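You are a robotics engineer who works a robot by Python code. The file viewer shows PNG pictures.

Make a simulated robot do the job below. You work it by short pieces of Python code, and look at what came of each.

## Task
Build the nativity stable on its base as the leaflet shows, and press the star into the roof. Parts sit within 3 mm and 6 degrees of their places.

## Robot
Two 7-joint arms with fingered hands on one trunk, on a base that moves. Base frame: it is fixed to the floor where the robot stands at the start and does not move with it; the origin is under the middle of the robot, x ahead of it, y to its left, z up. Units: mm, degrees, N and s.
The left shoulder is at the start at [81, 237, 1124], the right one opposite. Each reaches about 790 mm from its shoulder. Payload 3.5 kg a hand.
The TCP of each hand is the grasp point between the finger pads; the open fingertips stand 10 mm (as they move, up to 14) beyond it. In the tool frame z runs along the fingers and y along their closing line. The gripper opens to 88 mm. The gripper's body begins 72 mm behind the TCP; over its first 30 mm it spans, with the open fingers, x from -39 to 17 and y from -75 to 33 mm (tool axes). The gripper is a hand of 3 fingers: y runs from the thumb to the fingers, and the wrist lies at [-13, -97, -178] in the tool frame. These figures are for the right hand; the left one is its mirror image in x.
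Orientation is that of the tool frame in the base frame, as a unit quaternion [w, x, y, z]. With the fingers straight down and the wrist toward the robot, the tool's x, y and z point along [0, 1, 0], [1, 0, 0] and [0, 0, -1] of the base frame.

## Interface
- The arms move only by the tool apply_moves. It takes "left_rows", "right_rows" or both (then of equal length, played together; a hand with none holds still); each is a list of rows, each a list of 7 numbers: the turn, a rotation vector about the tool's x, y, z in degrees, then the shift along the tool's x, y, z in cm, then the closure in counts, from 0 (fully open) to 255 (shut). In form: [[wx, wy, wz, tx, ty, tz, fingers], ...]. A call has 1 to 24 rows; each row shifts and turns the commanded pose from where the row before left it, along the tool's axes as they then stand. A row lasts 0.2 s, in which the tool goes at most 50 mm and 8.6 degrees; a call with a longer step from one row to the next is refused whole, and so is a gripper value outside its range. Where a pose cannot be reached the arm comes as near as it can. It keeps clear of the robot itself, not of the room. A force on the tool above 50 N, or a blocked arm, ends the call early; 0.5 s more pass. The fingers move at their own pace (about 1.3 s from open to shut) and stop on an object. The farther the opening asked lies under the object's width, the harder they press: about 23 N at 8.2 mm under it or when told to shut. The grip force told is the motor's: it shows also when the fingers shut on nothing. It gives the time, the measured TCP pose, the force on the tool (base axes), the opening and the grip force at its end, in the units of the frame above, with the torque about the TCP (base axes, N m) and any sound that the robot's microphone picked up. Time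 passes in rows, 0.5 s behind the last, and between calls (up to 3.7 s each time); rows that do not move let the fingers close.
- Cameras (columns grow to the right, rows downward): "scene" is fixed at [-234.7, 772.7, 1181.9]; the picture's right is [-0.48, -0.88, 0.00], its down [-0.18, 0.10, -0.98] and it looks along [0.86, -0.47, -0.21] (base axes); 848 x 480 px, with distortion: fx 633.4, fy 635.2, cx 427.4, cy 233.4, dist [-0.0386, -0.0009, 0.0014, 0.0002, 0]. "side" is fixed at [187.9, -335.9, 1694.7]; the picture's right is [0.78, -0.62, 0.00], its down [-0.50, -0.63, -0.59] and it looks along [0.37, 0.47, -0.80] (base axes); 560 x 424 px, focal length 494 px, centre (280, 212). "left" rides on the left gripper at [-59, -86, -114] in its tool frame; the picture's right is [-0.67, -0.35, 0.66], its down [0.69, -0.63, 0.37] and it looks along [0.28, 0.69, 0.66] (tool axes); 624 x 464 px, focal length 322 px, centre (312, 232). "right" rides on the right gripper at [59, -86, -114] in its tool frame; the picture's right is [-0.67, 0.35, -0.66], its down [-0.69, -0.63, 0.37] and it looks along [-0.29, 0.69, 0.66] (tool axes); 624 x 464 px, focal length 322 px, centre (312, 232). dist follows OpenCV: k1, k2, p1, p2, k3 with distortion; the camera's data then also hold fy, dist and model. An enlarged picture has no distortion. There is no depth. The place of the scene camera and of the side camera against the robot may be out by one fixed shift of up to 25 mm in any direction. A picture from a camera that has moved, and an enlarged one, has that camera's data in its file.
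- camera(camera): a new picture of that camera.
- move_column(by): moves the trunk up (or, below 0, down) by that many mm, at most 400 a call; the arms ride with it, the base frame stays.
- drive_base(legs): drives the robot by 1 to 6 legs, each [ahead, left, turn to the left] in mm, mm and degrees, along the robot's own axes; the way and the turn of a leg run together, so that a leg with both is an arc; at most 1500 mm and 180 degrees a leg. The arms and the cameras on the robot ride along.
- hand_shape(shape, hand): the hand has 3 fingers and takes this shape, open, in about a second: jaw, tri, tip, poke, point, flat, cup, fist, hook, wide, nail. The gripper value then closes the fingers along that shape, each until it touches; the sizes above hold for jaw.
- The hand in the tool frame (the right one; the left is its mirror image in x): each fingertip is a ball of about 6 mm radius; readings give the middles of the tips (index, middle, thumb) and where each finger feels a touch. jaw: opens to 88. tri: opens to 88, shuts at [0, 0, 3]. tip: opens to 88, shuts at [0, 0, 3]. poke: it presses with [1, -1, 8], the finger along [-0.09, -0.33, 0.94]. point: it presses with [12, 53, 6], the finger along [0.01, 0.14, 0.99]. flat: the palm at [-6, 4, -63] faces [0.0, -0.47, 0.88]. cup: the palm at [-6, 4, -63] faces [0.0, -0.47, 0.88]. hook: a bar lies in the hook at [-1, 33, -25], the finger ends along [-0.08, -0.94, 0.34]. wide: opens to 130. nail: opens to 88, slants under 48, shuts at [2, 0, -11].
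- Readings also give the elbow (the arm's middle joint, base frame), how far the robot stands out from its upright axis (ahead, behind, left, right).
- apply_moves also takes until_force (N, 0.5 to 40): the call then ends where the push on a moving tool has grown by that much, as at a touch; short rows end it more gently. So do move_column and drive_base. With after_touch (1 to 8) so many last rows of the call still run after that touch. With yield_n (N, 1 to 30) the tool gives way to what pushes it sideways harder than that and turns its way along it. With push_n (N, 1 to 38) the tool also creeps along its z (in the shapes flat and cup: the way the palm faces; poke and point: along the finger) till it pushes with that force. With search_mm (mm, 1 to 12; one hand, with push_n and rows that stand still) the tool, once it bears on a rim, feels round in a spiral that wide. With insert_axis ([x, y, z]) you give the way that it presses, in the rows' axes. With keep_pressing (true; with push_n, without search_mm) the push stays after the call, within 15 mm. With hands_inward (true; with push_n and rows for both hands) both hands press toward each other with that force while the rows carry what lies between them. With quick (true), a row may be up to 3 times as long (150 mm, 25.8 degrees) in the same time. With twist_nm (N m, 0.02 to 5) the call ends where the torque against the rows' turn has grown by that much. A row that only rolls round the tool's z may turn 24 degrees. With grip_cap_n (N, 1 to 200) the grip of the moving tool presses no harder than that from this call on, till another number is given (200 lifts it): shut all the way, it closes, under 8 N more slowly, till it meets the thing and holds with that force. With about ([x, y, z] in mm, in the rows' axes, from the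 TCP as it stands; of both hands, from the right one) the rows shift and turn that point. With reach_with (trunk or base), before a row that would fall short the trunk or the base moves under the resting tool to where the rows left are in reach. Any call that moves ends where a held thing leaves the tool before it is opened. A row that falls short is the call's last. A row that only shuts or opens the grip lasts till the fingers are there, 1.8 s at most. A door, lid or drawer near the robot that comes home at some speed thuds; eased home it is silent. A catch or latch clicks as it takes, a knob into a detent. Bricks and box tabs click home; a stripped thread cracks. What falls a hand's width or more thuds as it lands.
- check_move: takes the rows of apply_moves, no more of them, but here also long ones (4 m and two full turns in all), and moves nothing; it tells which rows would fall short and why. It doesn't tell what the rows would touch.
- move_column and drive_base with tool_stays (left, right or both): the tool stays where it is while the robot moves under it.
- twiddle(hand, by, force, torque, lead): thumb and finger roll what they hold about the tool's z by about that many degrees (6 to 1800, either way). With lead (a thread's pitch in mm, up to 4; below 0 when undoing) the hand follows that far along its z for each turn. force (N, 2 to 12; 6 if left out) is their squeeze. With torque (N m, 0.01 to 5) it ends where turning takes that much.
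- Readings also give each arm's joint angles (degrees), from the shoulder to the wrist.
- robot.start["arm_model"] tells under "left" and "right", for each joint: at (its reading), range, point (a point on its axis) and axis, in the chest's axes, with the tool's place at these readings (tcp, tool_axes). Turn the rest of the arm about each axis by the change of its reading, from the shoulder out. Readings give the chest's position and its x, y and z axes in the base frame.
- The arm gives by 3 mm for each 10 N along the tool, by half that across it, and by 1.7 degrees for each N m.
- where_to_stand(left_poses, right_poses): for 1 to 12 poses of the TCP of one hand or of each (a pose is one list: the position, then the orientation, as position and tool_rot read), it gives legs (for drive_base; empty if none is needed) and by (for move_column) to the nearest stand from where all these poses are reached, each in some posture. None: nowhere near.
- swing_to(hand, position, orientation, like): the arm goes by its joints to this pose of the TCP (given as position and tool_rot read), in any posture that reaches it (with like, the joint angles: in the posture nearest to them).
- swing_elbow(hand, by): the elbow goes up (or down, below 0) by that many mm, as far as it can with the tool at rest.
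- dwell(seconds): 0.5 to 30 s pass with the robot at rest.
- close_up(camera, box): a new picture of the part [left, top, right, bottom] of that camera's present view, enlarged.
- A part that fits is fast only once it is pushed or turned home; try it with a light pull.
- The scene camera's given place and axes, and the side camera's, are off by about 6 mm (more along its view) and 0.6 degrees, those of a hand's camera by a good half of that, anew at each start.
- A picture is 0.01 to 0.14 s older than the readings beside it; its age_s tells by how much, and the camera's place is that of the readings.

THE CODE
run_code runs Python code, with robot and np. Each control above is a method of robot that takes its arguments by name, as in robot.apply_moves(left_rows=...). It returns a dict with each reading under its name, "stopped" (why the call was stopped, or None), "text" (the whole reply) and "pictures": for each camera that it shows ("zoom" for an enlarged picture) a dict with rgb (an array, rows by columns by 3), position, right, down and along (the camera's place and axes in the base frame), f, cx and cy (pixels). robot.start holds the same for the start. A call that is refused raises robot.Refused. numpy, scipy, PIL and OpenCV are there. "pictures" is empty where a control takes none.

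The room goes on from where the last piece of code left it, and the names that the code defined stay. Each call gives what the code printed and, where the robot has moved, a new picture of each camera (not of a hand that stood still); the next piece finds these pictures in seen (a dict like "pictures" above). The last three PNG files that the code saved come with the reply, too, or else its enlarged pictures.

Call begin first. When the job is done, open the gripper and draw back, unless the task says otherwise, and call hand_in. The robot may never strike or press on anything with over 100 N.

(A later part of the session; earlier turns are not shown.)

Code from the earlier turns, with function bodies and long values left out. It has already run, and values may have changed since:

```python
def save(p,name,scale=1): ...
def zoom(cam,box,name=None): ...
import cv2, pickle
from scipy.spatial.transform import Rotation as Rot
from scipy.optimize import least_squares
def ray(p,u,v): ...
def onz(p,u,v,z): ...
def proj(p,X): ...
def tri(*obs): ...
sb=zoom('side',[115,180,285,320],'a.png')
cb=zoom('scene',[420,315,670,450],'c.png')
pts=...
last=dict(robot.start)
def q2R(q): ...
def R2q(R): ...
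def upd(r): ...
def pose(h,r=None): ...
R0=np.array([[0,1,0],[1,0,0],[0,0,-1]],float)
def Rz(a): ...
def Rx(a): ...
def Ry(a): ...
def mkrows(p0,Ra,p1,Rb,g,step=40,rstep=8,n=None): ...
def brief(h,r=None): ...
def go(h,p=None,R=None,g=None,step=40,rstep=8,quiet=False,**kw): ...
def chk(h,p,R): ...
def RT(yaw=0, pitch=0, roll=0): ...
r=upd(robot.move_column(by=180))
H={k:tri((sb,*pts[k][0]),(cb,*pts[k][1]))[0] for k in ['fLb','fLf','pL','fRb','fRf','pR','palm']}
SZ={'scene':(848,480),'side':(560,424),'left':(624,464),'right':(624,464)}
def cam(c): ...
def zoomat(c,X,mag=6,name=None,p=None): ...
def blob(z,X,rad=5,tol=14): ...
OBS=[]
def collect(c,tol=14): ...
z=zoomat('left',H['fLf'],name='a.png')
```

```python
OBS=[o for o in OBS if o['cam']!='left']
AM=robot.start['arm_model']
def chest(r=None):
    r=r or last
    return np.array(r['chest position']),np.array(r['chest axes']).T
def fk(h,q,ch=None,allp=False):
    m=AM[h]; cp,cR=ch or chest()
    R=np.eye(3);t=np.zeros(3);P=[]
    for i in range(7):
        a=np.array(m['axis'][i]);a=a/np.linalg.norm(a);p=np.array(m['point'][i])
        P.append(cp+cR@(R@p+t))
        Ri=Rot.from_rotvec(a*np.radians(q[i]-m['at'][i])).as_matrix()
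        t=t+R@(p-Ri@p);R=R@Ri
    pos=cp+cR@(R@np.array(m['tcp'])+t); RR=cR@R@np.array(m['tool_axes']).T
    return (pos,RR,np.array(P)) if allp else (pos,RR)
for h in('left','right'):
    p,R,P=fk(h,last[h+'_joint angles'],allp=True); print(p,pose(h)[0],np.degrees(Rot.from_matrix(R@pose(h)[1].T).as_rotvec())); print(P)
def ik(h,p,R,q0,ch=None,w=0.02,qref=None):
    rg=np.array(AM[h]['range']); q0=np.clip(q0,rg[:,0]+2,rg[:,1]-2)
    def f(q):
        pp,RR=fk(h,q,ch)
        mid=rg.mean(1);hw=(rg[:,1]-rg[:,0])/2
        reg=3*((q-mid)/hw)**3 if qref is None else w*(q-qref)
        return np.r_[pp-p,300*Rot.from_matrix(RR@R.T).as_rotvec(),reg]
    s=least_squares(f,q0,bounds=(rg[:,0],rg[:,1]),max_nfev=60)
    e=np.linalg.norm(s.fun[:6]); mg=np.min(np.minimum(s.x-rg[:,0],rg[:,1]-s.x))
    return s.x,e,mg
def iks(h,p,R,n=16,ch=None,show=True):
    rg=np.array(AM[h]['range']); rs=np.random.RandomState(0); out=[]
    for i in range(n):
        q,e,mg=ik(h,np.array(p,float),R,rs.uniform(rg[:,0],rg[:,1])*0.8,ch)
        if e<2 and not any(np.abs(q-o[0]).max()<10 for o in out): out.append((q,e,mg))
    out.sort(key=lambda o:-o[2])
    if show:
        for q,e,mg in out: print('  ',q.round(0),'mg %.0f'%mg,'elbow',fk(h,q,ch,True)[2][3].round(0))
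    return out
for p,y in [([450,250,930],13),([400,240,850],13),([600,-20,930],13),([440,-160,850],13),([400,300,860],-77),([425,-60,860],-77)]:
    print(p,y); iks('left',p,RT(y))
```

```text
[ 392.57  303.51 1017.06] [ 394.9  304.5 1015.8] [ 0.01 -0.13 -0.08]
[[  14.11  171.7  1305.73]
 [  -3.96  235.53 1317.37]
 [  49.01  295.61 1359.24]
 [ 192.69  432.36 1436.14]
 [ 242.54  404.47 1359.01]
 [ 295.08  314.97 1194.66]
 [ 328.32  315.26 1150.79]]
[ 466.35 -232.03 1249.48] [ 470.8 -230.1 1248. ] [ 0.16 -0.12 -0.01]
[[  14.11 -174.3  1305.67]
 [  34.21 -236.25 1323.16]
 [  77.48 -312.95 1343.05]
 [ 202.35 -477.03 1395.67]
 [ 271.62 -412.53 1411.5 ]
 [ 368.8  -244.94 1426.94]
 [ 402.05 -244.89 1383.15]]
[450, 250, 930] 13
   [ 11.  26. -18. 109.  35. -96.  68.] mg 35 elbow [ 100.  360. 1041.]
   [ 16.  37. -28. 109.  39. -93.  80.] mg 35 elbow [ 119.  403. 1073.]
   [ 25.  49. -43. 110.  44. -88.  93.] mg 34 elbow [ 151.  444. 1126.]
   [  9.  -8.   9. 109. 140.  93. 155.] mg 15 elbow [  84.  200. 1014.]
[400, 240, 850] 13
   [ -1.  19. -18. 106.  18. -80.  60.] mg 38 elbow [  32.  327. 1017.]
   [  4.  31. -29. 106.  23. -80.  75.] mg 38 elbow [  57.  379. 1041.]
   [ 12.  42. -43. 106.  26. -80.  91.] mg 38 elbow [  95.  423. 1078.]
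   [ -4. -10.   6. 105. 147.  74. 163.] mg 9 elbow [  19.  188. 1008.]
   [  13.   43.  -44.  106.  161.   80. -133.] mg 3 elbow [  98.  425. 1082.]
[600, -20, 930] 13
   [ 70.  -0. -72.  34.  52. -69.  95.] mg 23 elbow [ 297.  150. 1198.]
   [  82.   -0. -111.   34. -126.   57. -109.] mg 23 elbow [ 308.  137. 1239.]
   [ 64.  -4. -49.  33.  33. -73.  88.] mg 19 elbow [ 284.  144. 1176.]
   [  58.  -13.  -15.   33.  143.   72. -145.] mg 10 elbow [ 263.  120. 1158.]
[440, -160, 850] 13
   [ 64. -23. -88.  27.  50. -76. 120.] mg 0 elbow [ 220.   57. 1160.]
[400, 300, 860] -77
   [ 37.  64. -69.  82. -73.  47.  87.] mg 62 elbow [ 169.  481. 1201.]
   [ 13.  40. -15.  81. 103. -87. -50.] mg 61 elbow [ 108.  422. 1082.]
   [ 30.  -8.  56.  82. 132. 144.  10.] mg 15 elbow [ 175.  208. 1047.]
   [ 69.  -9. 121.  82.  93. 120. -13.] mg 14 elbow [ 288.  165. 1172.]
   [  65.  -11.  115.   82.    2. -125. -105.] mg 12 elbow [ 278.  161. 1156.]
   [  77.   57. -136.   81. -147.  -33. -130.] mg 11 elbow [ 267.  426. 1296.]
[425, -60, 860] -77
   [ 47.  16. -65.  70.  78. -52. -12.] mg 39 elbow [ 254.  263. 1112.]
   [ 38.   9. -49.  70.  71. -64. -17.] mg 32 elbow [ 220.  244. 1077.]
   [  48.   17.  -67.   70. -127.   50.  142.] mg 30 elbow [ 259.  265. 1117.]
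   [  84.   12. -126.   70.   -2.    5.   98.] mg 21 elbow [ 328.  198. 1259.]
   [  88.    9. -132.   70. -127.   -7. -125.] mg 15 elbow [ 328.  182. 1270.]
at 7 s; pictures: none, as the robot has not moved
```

```python
r=upd(robot.swing_elbow(hand='left',by=-300)); brief('left'); print(last['left_joint angles'],last['left_elbow']); print(r['text'][:200])
```

```text
left t 7.4 p [ 394.6  304.7 1016.6] z [ 0.    0.01 -1.  ] yaw_y -0.0 F [ 0.   0.4 -0.3] T [-0.02 -0.03  0.  ] open 87.9 gf 0.1 stop None
[-66.3, 146.3, 30.6, 122.7, 28.9, -38.8, 132.1] [193.1, 434.2, 1438.2]
clock: 7.4
left_position: [394.6, 304.7, 1016.6]
left_tool_rot: [-0.002, 0.707, 0.707, 0.003]
left_ft_force: [0.0, 0.4, -0.3]
left_ft_torque: [-0.02, -0.03, 0.0]
left_opening: 87.9
left_grip_force: 0.
at 7 s; pictures: scene, side
```

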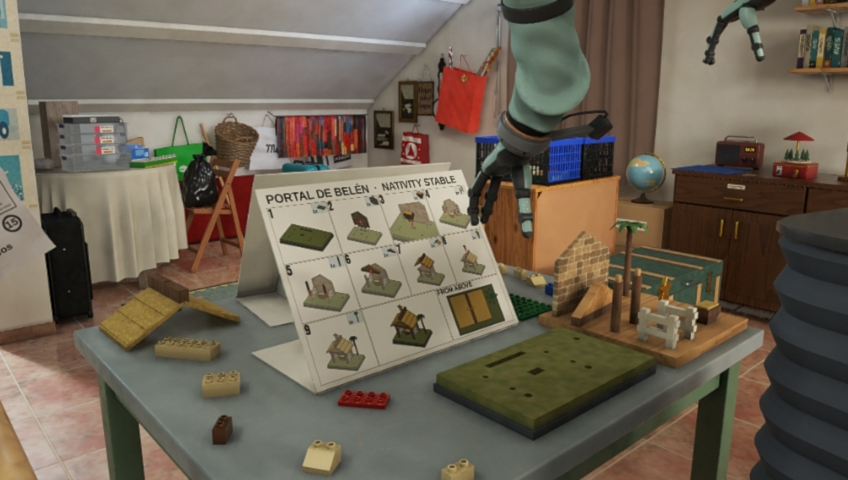

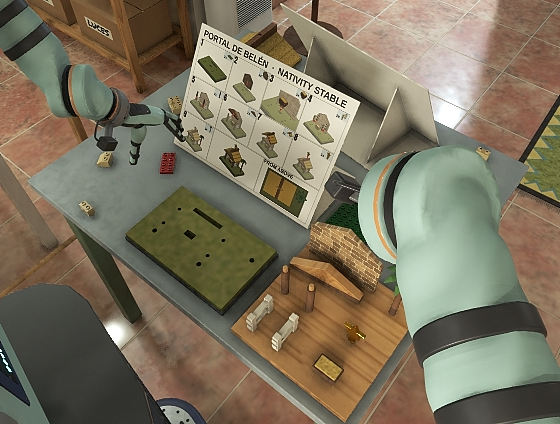

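```python
go('left',[420,300,1180],RT(0))
print(last['left_joint angles'])
s=iks('left',[440,300,1130],RT(0))
```

```text
left t 9.5 p [ 419.2  300.9 1179.7] z [-0. -0. -1.] yaw_y -0.2 F [ 1.  -0.2  1.2] T [ 0.    0.02 -0.02] open 87.9 gf 0.0 stop None
   err [-0.8  0.9 -0.3] [-0.16  0.16 -0.16]
[-33.3, 134.1, 29.0, 123.3, 89.7, -42.4, 78.4]
   [ 38.  79. -32. 124.  83. -87.  79.] mg 20 elbow [ 142.  516. 1280.]
   [  83.   91.  -89.  126. -137.   62. -129.] mg 18 elbow [ 148.  506. 1391.]
   [-51. 139.  37. 118.  76. -38.  87.] mg 8 elbow [ 149.  448. 1471.]
   [123. -15. 139. 125. -33. -78. -73.] mg 8 elbow [ 266.   56. 1412.]
   [ 40. -10.  35. 124.  97. 159.  79.] mg 5 elbow [ 219.  181. 1085.]
   [  39.   -9.   34.  124.   59. -160.   41.] mg 4 elbow [ 218.  186. 1082.]
at 10 s; pictures: scene, left, side
```

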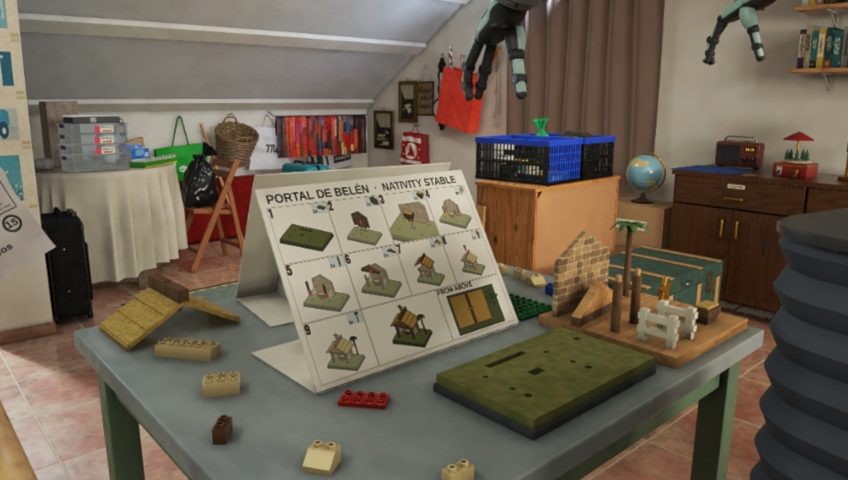

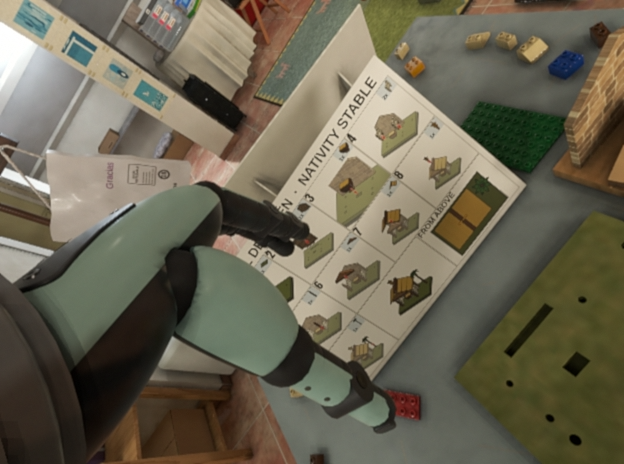

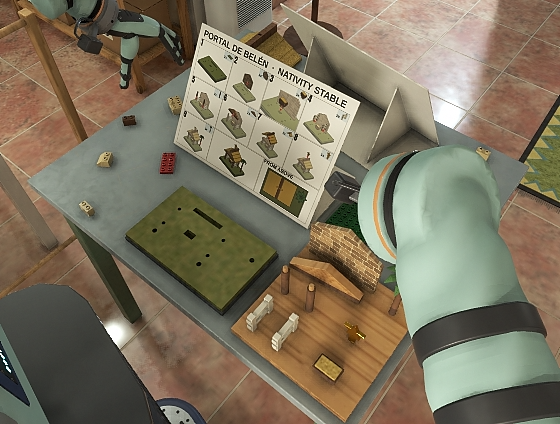

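```python
r=upd(robot.swing_elbow(hand='left',by=-250)); brief('left'); print(last['left_joint angles'],last['left_elbow'])
if last['left_elbow'][2]<1350:
    go('left',[400,300,1000],RT(0)); print(last['left_joint angles'],last['left_elbow'])
```

```text
left t 10.8 p [ 419.4  301.  1179.7] z [-0. -0. -1.] yaw_y -0.2 F [ 0.3 -0.4  0.2] T [-0.01 -0.01 -0.03] open 87.9 gf 0.1 stop None
[-63.6, 124.8, 64.9, 121.9, 89.9, -58.7, 78.0] [109.9, 491.3, 1433.8]
at 11 s; pictures: scene, side
```

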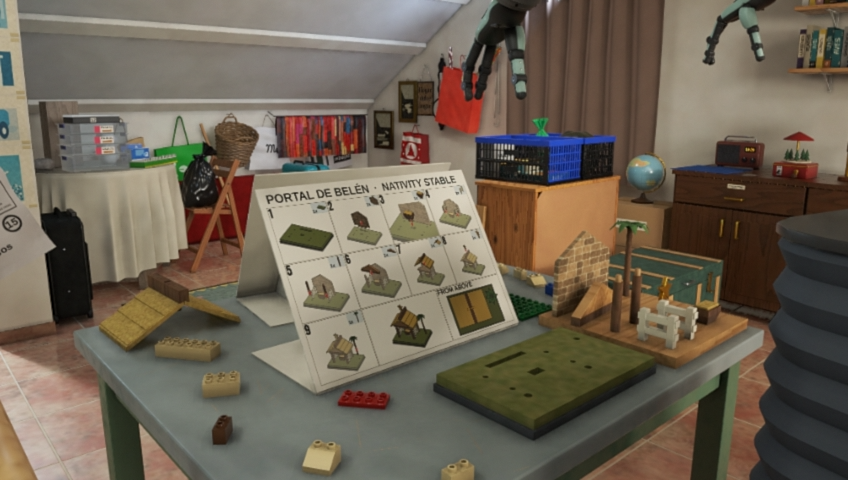

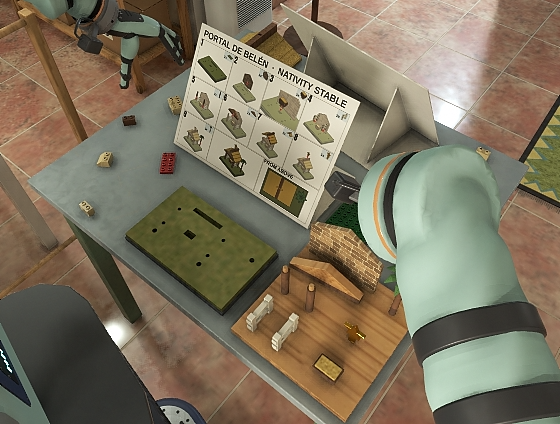

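```python
def swing(h,p,R,like):
    r=upd(robot.swing_to(hand=h,position=[float(x) for x in p],orientation=R2q(R),like=[float(x) for x in like])); brief(h); print(last[h+'_joint angles'],last[h+'_elbow']); return r
q,e,mg=ik('left',np.array([440,300,1150.]),RT(0),np.array([38,60,-20,124,83,-95,79.]),qref=np.array([38,60,-20,124,83,-95,79.])); print(q,e,mg)
swing('left',[440,300,1150],RT(0),q)
```

```text
[  33.4    70.61  -19.4   123.84   87.88 -100.61   79.11] 0.0013137280834019634 20.158230820820776
left t 13.6 p [ 438.4  299.1 1150. ] z [-0.  0. -1.] yaw_y -0.1 F [0.3 0.  0.2] T [ 0.   -0.02 -0.03] open 87.9 gf 0.0 stop None
[34.7, 73.5, -21.7, 124.7, 88.2, -98.0, 79.8] [148.8, 511.8, 1257.0]
at 14 s; pictures: scene, left, side
```

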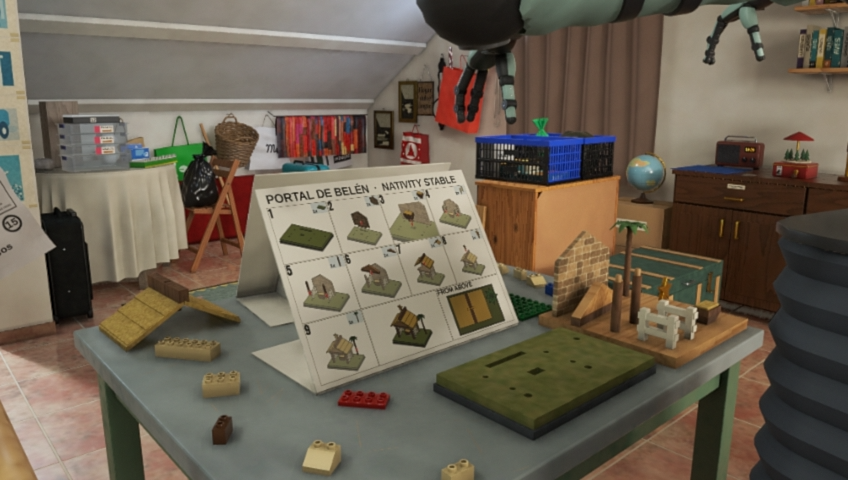

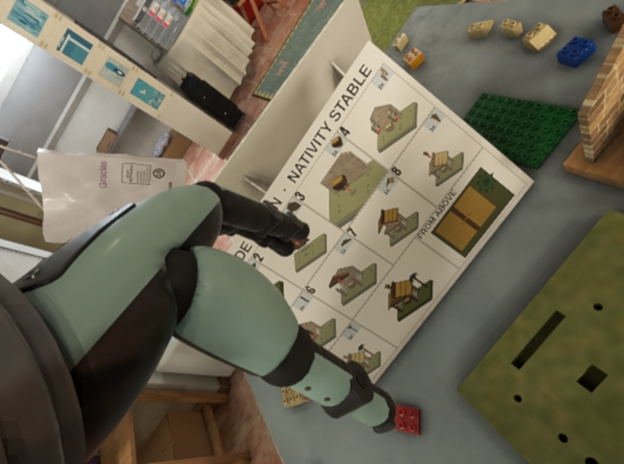

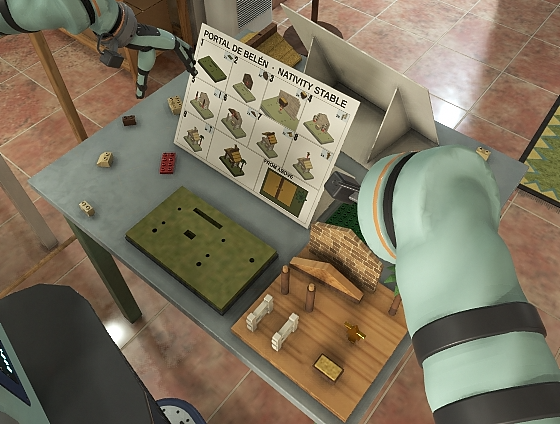

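```python
pA=cam('left')
go('left',[360,280,960],RT(0)); print(last['left_joint angles'],last['left_elbow'])
upd(robot.dwell(seconds=0.5)); pB=cam('left')
for k in H: print(k,proj(pA,H[k]),proj(pB,H[k]))
```

```text
left t 15.8 p [361.9 282.1 959.5] z [-0.  0. -1.] yaw_y -0.1 F [-0.1 -0.7  0. ] T [ 0.   -0.01  0.  ] open 87.9 gf 0.1 stop None
   err [ 1.9  2.1 -0.5] [ 0.08  0.08 -0.08]
[5.6, 61.1, -29.8, 129.3, 46.1, -80.3, 77.8] [59.9, 496.1, 1147.7]
fLb [501.89 385.25] [366.82 307.22]
fLf [545.01 423.21] [402.84 344.54]
pL [572.68 447.27] [426.98 369.15]
fRb [579.35 293.89] [455.93 189.85]
fRf [633.37 323.45] [507.1  212.73]
pR [668.36 342.14] [541.86 227.7 ]
palm [627.91 235.32] [512.91 113.69]
at 16 s; pictures: scene, left, side
```

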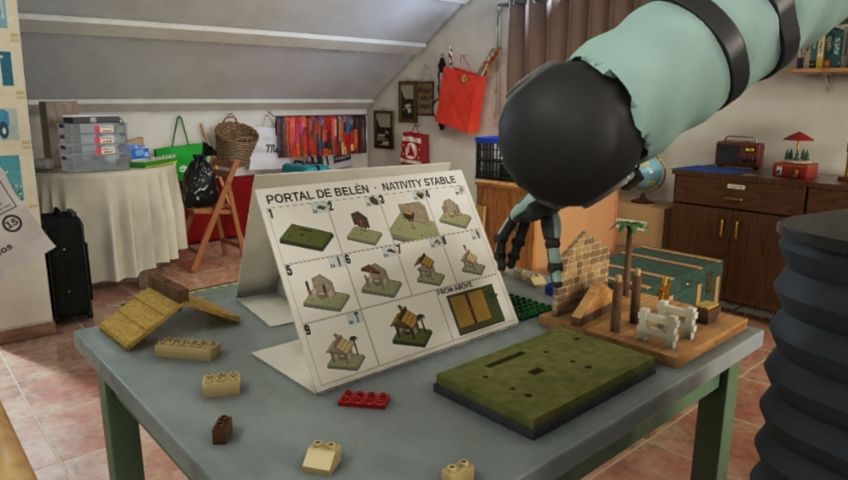

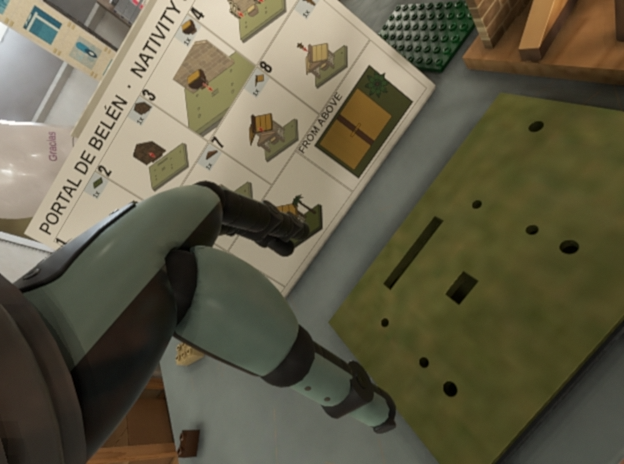

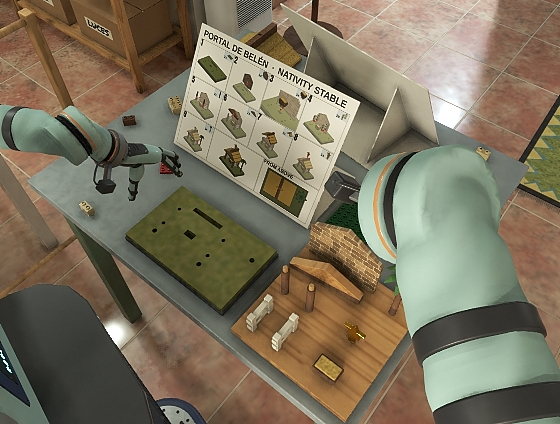

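```python
mB={'fLb':(385,323),'fLf':(424,362),'pL':(450,389),'fRb':(477,204),'fRf':(532,230),'pR':(569,247),'palm':(535,126)}
mA={'fLb':(517,398),'fLf':(563,438),'fRb':(598,306)}
s=least_squares(lambda d:np.concatenate([proj(pB,H[k]+d)-mB[k] for k in mB]+[proj(pA,H[k]+d)-mA[k] for k in mA]),[0,0,0.]); print(s.x,s.fun)
for k in H: H[k]=H[k]+s.x
SH=s.x
collect('left',tol=10)
def settle(): return upd(robot.dwell(seconds=0.5))
for p,R in [([400,330,930],RT(-30,-10)),([390,370,940],RT(-70,0)),([380,330,1000],RT(-50,-25,10))]:
    go('left',p,R); settle(); print(last['left_joint angles']); collect('left',tol=10)
```

```text
[-16.66  -2.99 -12.16] [-0.09 -0.62  0.03  0.41  0.31 -0.1  -0.61  0.01 -0.54 -0.65 -0.02 -0.96 -0.08  1.06  1.23  0.47  0.69  0.37 -0.63  0.53]
left ['fLb d0.4 dia8.8', 'fLf d0.2 dia10.1', 'pL d0.3 dia14.6', 'fRb d0.7 dia10.3', 'fRf d0.9 dia11.8', 'pR d1.2 dia17.3', 'palm d1.4 dia16.8']
left t 17.7 p [400.4 328.9 929.6] z [-0.15  0.08 -0.98] yaw_y -30.1 F [ 0.4 -0.5 -1.1] T [0.03 0.   0.  ] open 87.9 gf 0.0 stop None
   err [ 0.4 -1.1 -0.4] [-0.33 -0.   -0.  ]
[19.6, 69.3, -39.3, 106.5, 78.1, -58.2, 22.1]
left ['fLb d2.3 dia8.6', 'fLf d2.4 dia10.5', 'pL d2.8 dia15.5', 'fRb d1.5 dia9.9', 'fRf d1.5 dia11.6', 'pR d1.9 dia16.7', 'palm d1.6 dia14.8']
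left t 19.8 p [389.2 369.6 941.4] z [ 0. -0. -1.] yaw_y -69.9 F [ 0.7 -0.1  0.8] T [0.03 0.02 0.01] open 87.9 gf 0.1 stop None
   err [-0.8 -0.4  1.4] [-0.09 -0.13  0.15]
[15.8, 70.4, -31.2, 91.4, 124.1, -66.1, -50.8]
left ['fLb d3.6 dia8.5', 'fLf d4.1 dia9.1', 'pL d4.5 dia12.8', 'fRb d3.1 dia8.3', 'fRf d3.3 dia8.9', 'pR d3.5 dia12.1', 'palm d3.4 dia11.0']
left t 21.8 p [378.6 329.9 999.5] z [-0.14  0.43 -0.89] yaw_y -49.9 F [-1.3 -0.5 -0.2] T [0.04 0.02 0.03] open 87.9 gf 0.0 stop None
   err [-1.4 -0.1 -0.5] [0.1  0.15 0.16]
[34.9, 75.6, -47.4, 116.8, 90.3, -81.4, 16.8]
left ['fLb d3.5 dia8.3', 'fLf d3.8 dia9.2', 'pL d4.0 dia12.9', 'fRb d3.1 dia9.2', 'fRf d3.1 dia9.9', 'pR d3.0 dia13.7', 'palm d3.9 dia13.1']
at 22 s; pictures: scene, left, side, 100_zoom.png, 101_zoom.png, 102_zoom.png
```

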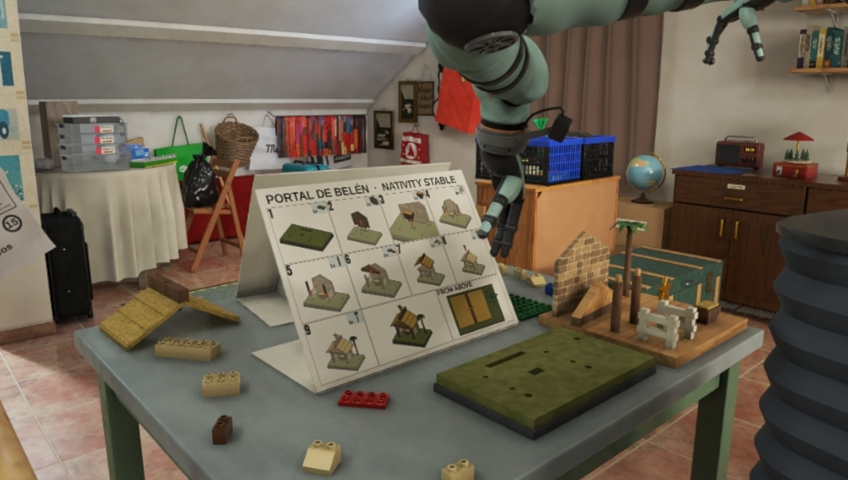

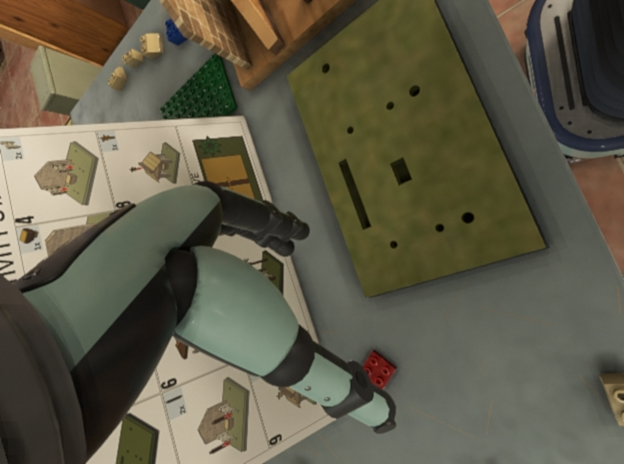

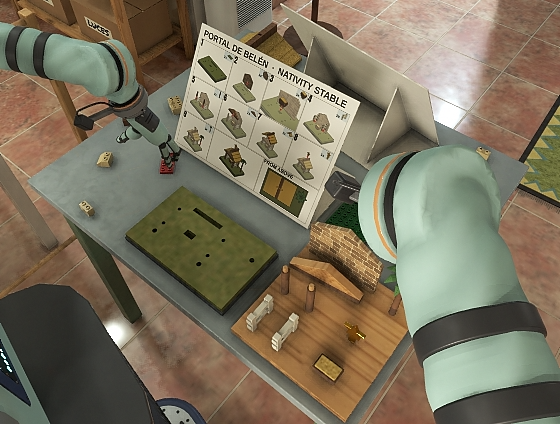

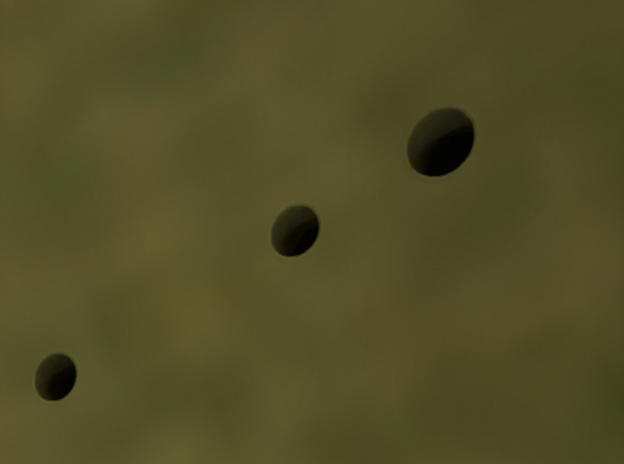

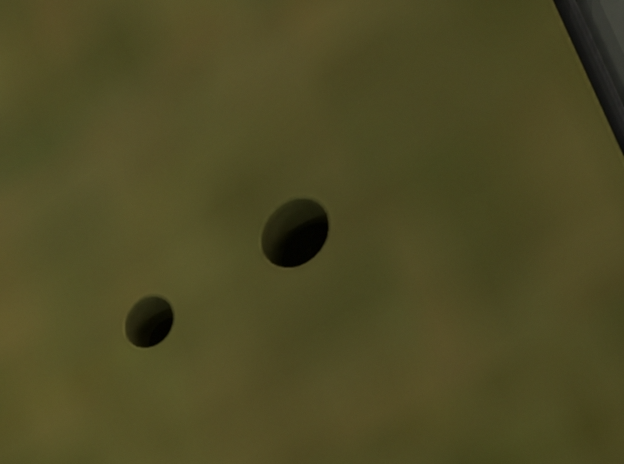

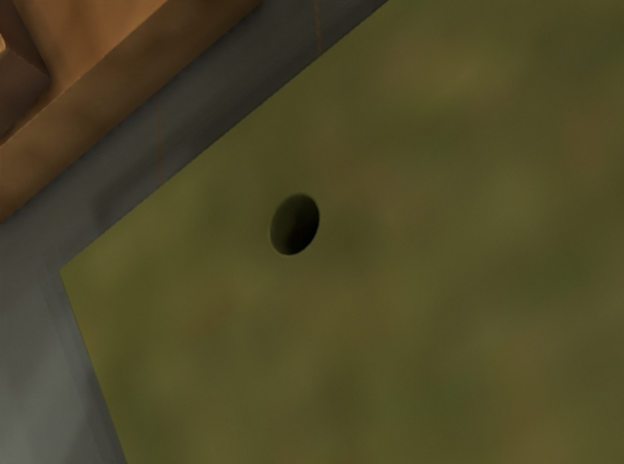

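```python
from scipy.ndimage import map_coordinates
_blob0=blob
def blob(z,X,rad=5,tol=14):
    b=_blob0(z,X,rad,tol)
    if b is None: return None
    cc,dd,dia,e=b
    g=cv2.GaussianBlur(z['rgb'].astype(np.float32).sum(2),(0,0),0.9)
    g=np.log(g+60)
    a,bb=e[1][0]/2,e[1][1]/2; th=np.radians(e[2]); P=[]
    for t in np.linspace(0,2*np.pi,72,endpoint=False):
        d=np.array([a*np.cos(t)*np.cos(th)-bb*np.sin(t)*np.sin(th),a*np.cos(t)*np.sin(th)+bb*np.sin(t)*np.cos(th)])
        L=np.linalg.norm(d); ss=np.arange(L-4,L+7,0.2); xy=cc+np.outer(ss,d/L)
        v=np.exp(map_coordinates(g,[xy[:,1],xy[:,0]],order=3 if False else 1,mode='nearest'))
        gr=np.convolve(np.gradient(v),np.ones(5)/5,'same'); i=np.argmax(gr[3:-3])+3; P.append(xy[i])
    P=np.array(P,np.float32); e2=cv2.fitEllipse(P)
    return np.array(e2[0]),dd,max(e2[1])*dia/max(e[1]),e2
for p,R in [([400,60,980],RT(40,-10)),([400,100,940],RT(90,0)),([380,140,980],RT(10,-10)),([450,-230,1150],RT(0))]:
    print(p); iks('right',p,R)
print(last['right_joint angles'])
```

```text
[400, 60, 980]
   [ 64.  22. -73.  97.  70. -83.  72.] mg 45 elbow [ 306. -273. 1191.]
   [ 51.  16. -59.  97.  66. -96.  66.] mg 39 elbow [ 272. -262. 1131.]
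   [  98.   21. -112.   97. -132.   45. -115.] mg 32 elbow [ 336. -216. 1350.]
   [ 26. -12. -27.  95. 144. 116. 140.] mg 11 elbow [ 154. -150. 1048.]
[400, 100, 940]
   [ 55.  16. -65.  79.  89. -63. -11.] mg 39 elbow [ 283. -252. 1145.]
   [  61.   18.  -73.   79. -117.   55.  140.] mg 32 elbow [ 299. -255. 1171.]
   [  95.   13. -121.   78.  -28.   14.  116.] mg 26 elbow [ 334. -187. 1318.]
   [ 104.    6. -135.   78. -130.  -17. -113.] mg 12 elbow [ 323. -142. 1349.]
   [ 28. -22.  -9.  77. 164. 110.  82.] mg 0 elbow [ 153. -109. 1066.]
[380, 140, 980]
   [ 74.   5. -81.  84.  73. -97. 117.] mg 28 elbow [ 311. -168. 1215.]
   [ 103.    2. -110.   84. -127.   64.  -91.] mg 25 elbow [ 312. -114. 1344.]
   [  50.   -5.  -57.   83.  156.  117. -155.] mg 8 elbow [ 244. -155. 1113.]
[450, -230, 1150]
   [ 59.  73. -50. 125.  85. -94.  94.] mg 19 elbow [ 203. -486. 1302.]
   [  97.   80.  -97.  126. -138.   69. -120.] mg 18 elbow [ 200. -471. 1413.]
   [  42.  -16.   25.  124.   49. -160.   46.] mg 4 elbow [ 219. -143. 1094.]
   [ 42. -16.  25. 124.  88. 160.  85.] mg 4 elbow [ 219. -144. 1094.]
   [-55. 146.  50. 117.  82. -48.  95.] mg 1 elbow [ 179. -419. 1474.]
   [135. -23. 147. 125. -40. -69. -65.] mg 0 elbow [ 217.  -10. 1427.]
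[86.0, 78.7, -64.8, 118.4, -132.3, 91.0, -144.4]
at 22 s; pictures: none, as the robot has not moved
```

```python
OBS=[]
collect('left',tol=10)
for p,R in [([390,370,920],RT(-75,0)),([400,290,900],RT(-35,-5,0)),([360,250,930],RT(15,-10)),([370,240,1000],RT(35,-25)),([390,300,960],RT(0,-10,-15))]:
    go('left',p,R); settle(); print(last['left_joint angles']); collect('left',tol=10)
go('left',[380,450,1100],RT(-30)); print(last['left_joint angles'])
go('right',[420,0,1150],RT(30,-5)); print(last['right_joint angles'])
go('right',[400,80,1000],RT(40,-10)); print(last['right_joint angles']); settle(); collect('right',tol=10)
```

```text
left ['fLb d3.5 dia8.7', 'fLf d3.8 dia9.4', 'pL d4.0 dia13.1', 'fRb d3.1 dia9.4', 'fRf d3.1 dia10.1', 'pR d3.0 dia13.9', 'palm d3.9 dia13.4']
left t 23.8 p [389.9 370.  920.1] z [ 0.01  0.   -1.  ] yaw_y -75.3 F [-0.4 -0.6 -0.8] T [-0.05 -0.02  0.01] open 87.9 gf 0.0 stop None
   err [-0.1  0.   0.1] [ 0.16 -0.33 -0.3 ]
[18.9, 67.8, -35.2, 85.9, 126.3, -68.8, -58.0]
left ['fLb d5.0 dia8.6', 'fLf d5.7 dia9.1', 'pL d6.1 dia12.6', 'fRb d4.5 dia8.5', 'fRf d4.9 dia9.0', 'pR d5.1 dia12.1', 'palm d4.8 dia11.3']
left t 26.1 p [401.5 291.  900.8] z [-0.07  0.05 -1.  ] yaw_y -35.0 F [ 1.  -1.1  0.1] T [0.01 0.05 0.02] open 87.9 gf 0.0 stop None
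   err [1.5 1.  0.8] [-0.01  0.11 -0.02]
[19.6, 64.5, -43.8, 105.3, 70.5, -49.9, 17.9]
left ['fLb d1.6 dia9.8', 'fLf d2.2 dia11.3', 'pL d2.7 dia16.8', 'fRb d0.9 dia9.3', 'fRf d1.1 dia10.5', 'pR d1.4 dia15.2', 'palm d1.4 dia13.5']
left t 29.1 p [359.6 249.9 929. ] z [-0.17 -0.04 -0.98] yaw_y 15.0 F [0.4 0.4 1. ] T [ 0.    0.01 -0.02] open 87.9 gf 0.0 stop None
   err [-0.4 -0.1 -1. ] [ 0.26 -0.06 -0.  ]
[14.2, 51.3, -37.6, 123.6, 54.8, -102.5, 99.9]
left ['fLb d1.2 dia8.7', 'fLf d1.2 dia9.3', 'fRb d1.4 dia9.9', 'fRf d1.9 dia10.8', 'pR d2.1 dia15.0', 'palm d2.3 dia17.2']
left t 30.8 p [ 371.4  239.7 1000.9] z [-0.34 -0.24 -0.91] yaw_y 34.8 F [ 0.   0.  -0.5] T [ 0.02 -0.01 -0.02] open 87.9 gf 0.0 stop None
   err [ 1.4 -0.3  0.9] [-0.06 -0.12 -0.1 ]
[28.8, 52.8, -33.9, 120.4, 95.2, -128.4, 132.4]
left ['fLb d2.7 dia8.4', 'fLf d3.0 dia8.7', 'pL d3.0 dia11.6', 'fRb d4.2 dia9.9', 'fRf d4.5 dia10.2', 'pR d4.5 dia13.7', 'palm d6.0 dia16.2']
left t 32.7 p [387.5 301.9 958.9] z [-0.17 -0.26 -0.95] yaw_y 0.1 F [-0.1 -0.8 -0.7] T [-0.02  0.01 -0.01] open 87.9 gf 0.0 stop None
   err [-2.5  1.9 -1.1] [-0.24  0.09  0.17]
[3.5, 49.6, -10.3, 115.0, 73.1, -83.8, 57.5]
left ['fLb d0.7 dia9.1', 'fLf d0.5 dia10.4', 'pL d0.7 dia14.9', 'fRb d1.1 dia10.2', 'fRf d1.3 dia11.6', 'pR d1.5 dia16.3', 'palm d1.7 dia15.4']
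left t 34.9 p [ 379.6  451.1 1101. ] z [ 0.  0. -1.] yaw_y -29.9 F [-0.3 -0.4  0.7] T [ 0.   -0.02 -0.02] open 87.9 gf 0.1 stop None
   err [-0.4  1.1  1. ] [ 0.02 -0.26  0.1 ]
[-4.9, 68.9, 18.3, 107.6, 110.8, -85.9, 4.0]
right t 37.5 p [ 420.1   -1.7 1150.3] z [-0.08 -0.04 -1.  ] yaw_y 30.2 F [-0.4 -0.1 -1.1] T [ 0.02 -0.01 -0.02] open 87.6 gf 0.0 stop None
   err [ 0.1 -1.7  0.3] [-0.    0.04  0.2 ]
[87.7, 43.7, -73.5, 114.7, -139.1, 85.2, -141.1]
right t 39.2 p [ 399.8   80.  1000.3] z [-0.13 -0.11 -0.98] yaw_y 39.8 F [ 0.1  0.4 -0.3] T [-0.03  0.04 -0.01] open 87.8 gf 0.0 stop None
   err [-0.2  0.   0.3] [-0.05 -0.09 -0.14]
[79.0, 22.3, -85.7, 96.4, -145.6, 72.5, -140.7]
right ['fLb d7.5 dia11.9', 'fRb d5.9 dia9.3', 'fRf d6.5 dia10.2', 'pR d6.9 dia14.1', 'palm d6.0 dia11.2']
at 40 s; pictures: scene, right, left, side, 171_zoom.png, 172_zoom.png, 173_zoom.png
```

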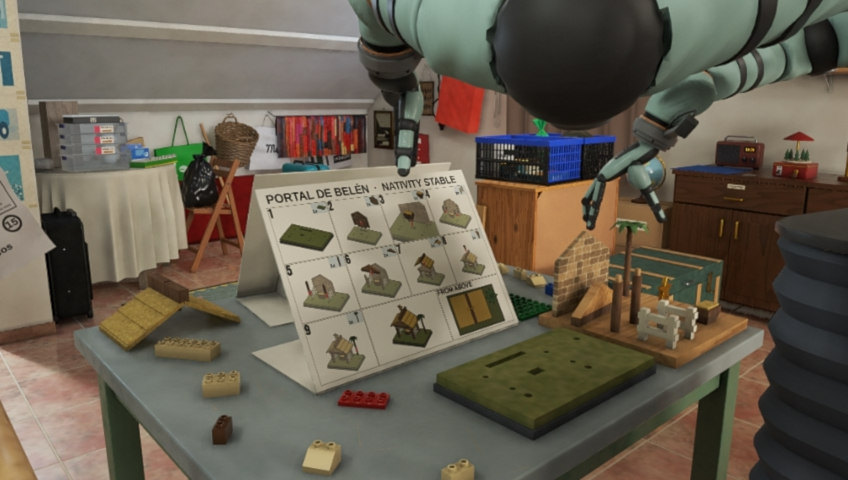

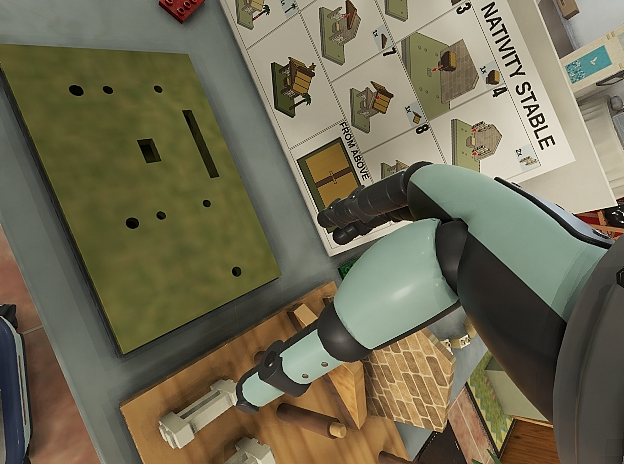

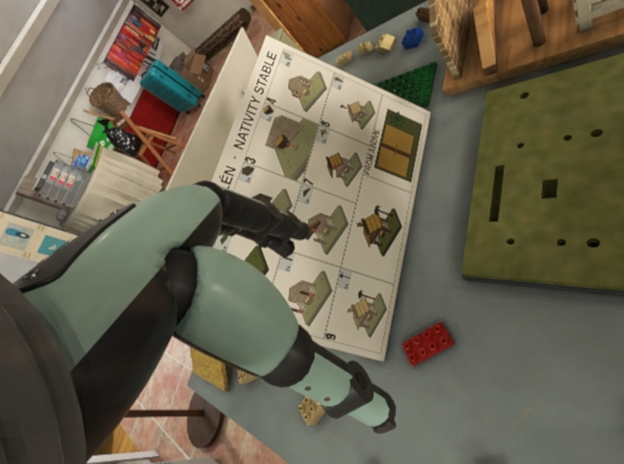

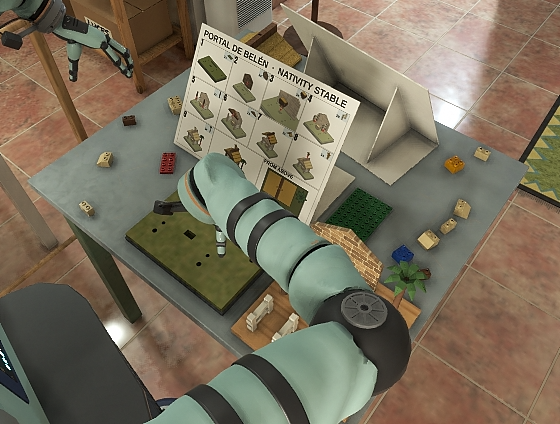

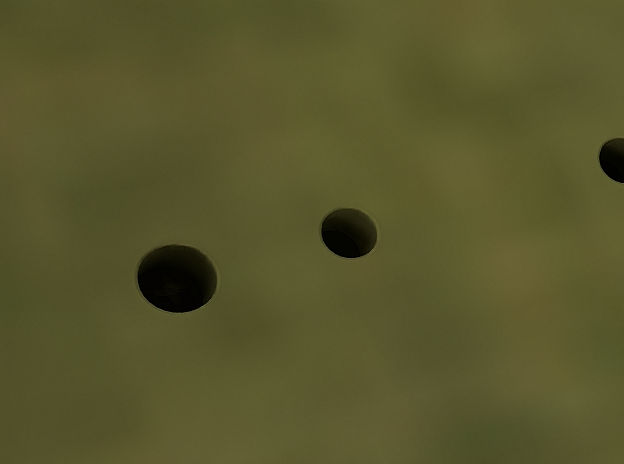

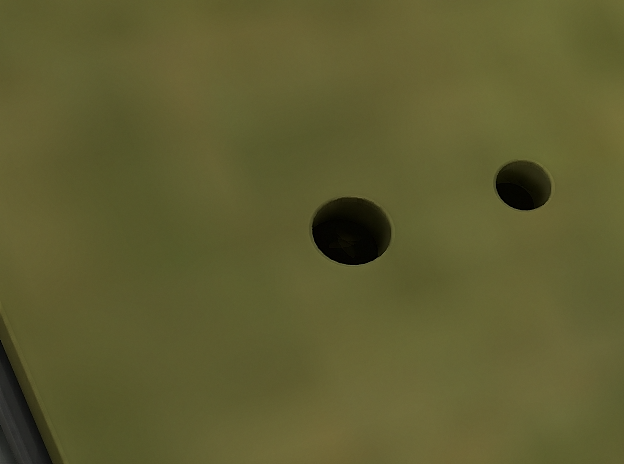

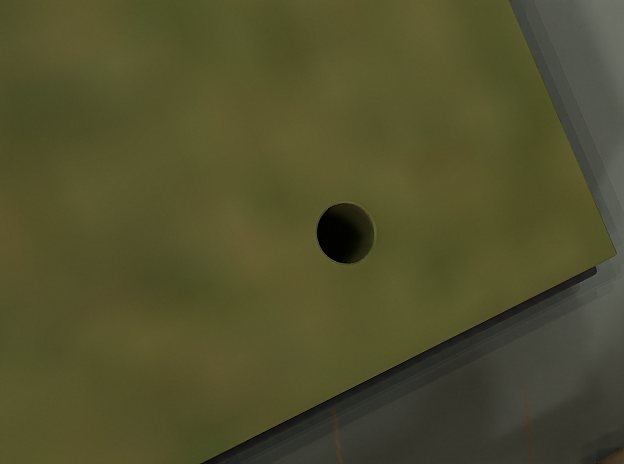

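```python
for p,R in [([400,160,930],RT(45,-5)),([390,120,940],RT(85,0)),([380,190,950],RT(10,-10)),([370,130,1000],RT(50,-25,-10)),([390,170,980],RT(5,-10,15))]:
    go('right',p,R); settle(); print(last['right_joint angles']); collect('right',tol=16)
go('right',[420,0,1150],RT(30,-5)); go('right',[430,-300,1200],RT(0)); settle()
Hk=dict(H)
for k in H: H[k]=H[k]-SH
collect('scene');collect('side')
H=Hk
keys=list(H); cams=['left','right','scene','side']
def corr(p,d):
    A=np.stack([p['right'],p['down'],p['along']],1); q=dict(p)
    A2=A@Rot.from_rotvec(np.radians(d[3:6])).as_matrix()
    q['position']=np.array(p['position'])+A@d[:3]; q['right'],q['down'],q['along']=A2.T
    return q
def bundle():
    views=sorted({(o['cam'],o['view']) for o in OBS if o['cam'] in('left','right')})
    def res(x,detail=False):
        P=x[:21].reshape(7,3); C=x[21:45].reshape(4,6); V=x[45:].reshape(-1,6); out=[]
        for o in OBS:
            p=corr(o['p'],C[cams.index(o['cam'])])
            if o['cam'] in('left','right'): p=corr(p,V[views.index((o['cam'],o['view']))])
            X=P[keys.index(o['key'])]
            out.append((proj(p,X)-o['uv'])*np.linalg.norm(X-p['position'])/p['f'])
        if detail: return np.array(out)
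        pr=[C[:2,:3].ravel()/3,C[:2,3:].ravel()/0.4,C[2:,:3].ravel()/25,C[2:,3:].ravel()/0.6,V[:,:3].ravel()/0.3,V[:,3:].ravel()/0.06,(P[:,2]-P[:,2].mean())/0.02]
        return np.concatenate([np.array(out).ravel()/0.1]+pr)
    x0=np.r_[np.array([H[k] for k in keys]).ravel(),np.zeros(24),np.zeros(6*len(views))]
    s=least_squares(res,x0)
    d=res(s.x,True)
    for c in cams: print(c,np.sqrt((d[[o['cam']==c for o in OBS]]**2).mean()).round(3),s.x[21:45].reshape(4,6)[cams.index(c)])
    print(s.x[45:].reshape(-1,6)); cov=np.linalg.inv(s.jac.T@s.jac); print('sd',np.sqrt(np.diag(cov))[:45])
    return s.x[:21].reshape(7,3),s.x[21:45].reshape(4,6)
P,C=bundle(); print(dict(zip(keys,P)))
```

```text
right t 41.0 p [400.2 159.1 930.5] z [-0.07 -0.06 -1.  ] yaw_y 44.8 F [ 0.  -0.6 -0.5] T [-0.02  0.02  0.04] open 87.8 gf 0.0 stop None
   err [ 0.2 -0.9  0.5] [ 0.02  0.27 -0.23]
[74.6, 5.9, -90.6, 75.8, -148.8, 58.5, -139.0]
right ['fLb d5.6 dia10.3', 'fLf d6.3 dia11.7', 'pL d6.8 dia16.7', 'fRb d5.2 dia8.8', 'fRf d5.5 dia9.4', 'pR d5.7 dia13.6']
right t 43.9 p [390.3 120.5 940.2] z [ 0. -0. -1.] yaw_y 85.1 F [ 0.1 -0.8  0. ] T [ 0.   -0.03  0.  ] open 87.8 gf 0.1 stop None
   err [0.3 0.5 0.2] [-0.12 -0.11  0.07]
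[103.9, 4.8, -131.8, 79.8, -125.6, -8.5, -117.4]
right ['fLb d3.5 dia8.7', 'fLf d3.5 dia9.0', 'pL d3.6 dia12.1', 'fRb d3.5 dia8.9', 'fRf d3.3 dia8.9', 'pR d3.5 dia11.8']
right t 47.0 p [379.5 190.9 950. ] z [-0.17 -0.03 -0.98] yaw_y 10.2 F [-0.3 -0.7  0. ] T [0.01 0.   0.  ] open 87.8 gf 0.1 stop None
   err [-0.5  0.9  0. ] [ 0.24 -0.04  0.16]
[93.5, -7.8, -104.1, 67.5, -133.2, 69.5, -101.1]
right ['fLb d7.1 dia11.3', 'fLf d8.3 dia12.5', 'pL d9.0 dia17.7', 'fRb d5.6 dia8.6', 'fRf d6.2 dia9.2', 'pR d6.3 dia12.9']
right t 49.0 p [370.4 130.  999.8] z [-0.13 -0.42 -0.9 ] yaw_y 50.2 F [0.1 0.1 0.1] T [0.01 0.03 0.02] open 87.8 gf 0.1 stop None
   err [ 0.4  0.  -0.2] [ 0.38 -0.19  0.14]
[98.4, 3.9, -99.4, 78.3, -116.8, 70.4, -156.0]
right ['fLb d7.1 dia10.4', 'fLf d7.8 dia11.2', 'pL d8.3 dia15.1', 'fRb d6.2 dia8.6', 'fRf d6.6 dia8.8', 'pR d6.9 dia11.8', 'palm d6.5 dia11.1']
right t 51.5 p [388.7 170.5 980.7] z [-0.19  0.24 -0.95] yaw_y 4.8 F [-0.1  0.3 -0.5] T [0.04 0.02 0.02] open 87.8 gf 0.0 stop None
   err [-1.3  0.5  0.7] [-0.37 -0.17 -0.14]
[87.4, 6.7, -95.6, 84.6, -146.9, 70.0, -86.9]
right ['fLb d7.7 dia11.4', 'fLf d8.6 dia12.7', 'pL d9.1 dia17.7', 'fRb d6.2 dia8.7', 'fRf d6.8 dia9.5', 'pR d6.8 dia13.3']
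right t 53.9 p [ 420.7   -0.8 1149.1] z [-0.08 -0.04 -1.  ] yaw_y 30.2 F [ 0.3  0.1 -0.5] T [-0.02  0.01  0.  ] open 87.8 gf 0.1 stop None
   err [ 0.7 -0.8 -0.9] [0.41 0.06 0.18]
right t 56.4 p [ 428.  -300.4 1200.1] z [-0.   -0.01 -1.  ] yaw_y -0.2 F [-0.4  0.4  0.4] T [0.01 0.   0.03] open 87.8 gf 0.0 stop None
   err [-2.  -0.4  0.1] [-0.32  0.16 -0.16]
scene ['fLb d3.3 dia8.8', 'fLf d3.4 dia8.9', 'pL d3.7 dia11.5', 'fRb d3.6 dia8.8', 'fRf d3.8 dia9.1', 'pR d4.4 dia11.8', 'palm d4.0 dia11.7']
side ['fLb d3.0 dia8.9', 'fLf d3.3 dia9.0', 'pL d3.3 dia11.6', 'fRb d3.6 dia8.7', 'fRf d3.7 dia8.8', 'pR d3.5 dia11.3', 'palm d3.7 dia10.9']
left 0.021 [ 0.51 -5.2   1.23 -0.27  0.07 -0.15]
right 0.028 [-2.26  2.78  0.16  0.18 -0.07  0.03]
scene 0.022 [11.77 15.78 -8.78  0.1   0.17 -0.22]
side 0.016 [-7.41 10.95  9.9  -0.17 -0.07 -0.12]
[[ 0.    0.05  0.29 -0.06  0.01 -0.01]
 [ 0.28 -0.14 -0.02  0.03  0.04  0.01]
 [-0.48  0.26 -0.33 -0.05 -0.07 -0.03]
 [ 0.18 -0.07 -0.    0.03  0.03  0.05]
 [-0.3  -0.17  0.08  0.05 -0.06 -0.01]
 [ 0.32  0.02 -0.01 -0.    0.05 -0.01]
 [-0.09  0.04 -0.21  0.01 -0.04 -0.01]
 [-0.05 -0.11  0.41 -0.01  0.03  0.02]
 [ 0.36  0.05 -0.16  0.03  0.05  0.01]
 [ 0.42 -0.3  -0.2   0.03  0.06  0.04]
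 [-0.71  0.2  -0.12 -0.04 -0.14 -0.04]
 [ 0.05  0.15  0.29 -0.02  0.03 -0.03]]
sd [0.28 0.27 0.65 0.3  0.28 0.65 0.33 0.3  0.65 0.24 0.24 0.65 0.26 0.26 0.65 0.29 0.28 0.65 0.32 0.34 0.65 0.45 0.43 0.67 0.08 0.05 0.09 0.52 0.48 0.69 0.08
 0.07 0.09 1.75 1.1  2.12 0.06 0.11 0.06 2.36 2.26 2.37 0.12 0.13 0.1 ]
{'fLb': array([407.8 , 314.73, 805.15]), 'fLf': array([361.29, 303.99, 805.16]), 'pL': array([336.07, 298.17, 805.16]), 'fRb': array([437.37, 186.78, 805.16]), 'fRf': array([390.85, 176.01, 805.16]), 'pR': array([365.64, 170.2 , 805.15]), 'palm': array([455.98, 110.44, 805.15])}
at 57 s; pictures: scene, right, side, 241_zoom.png, 242_zoom.png, 243_zoom.png
```

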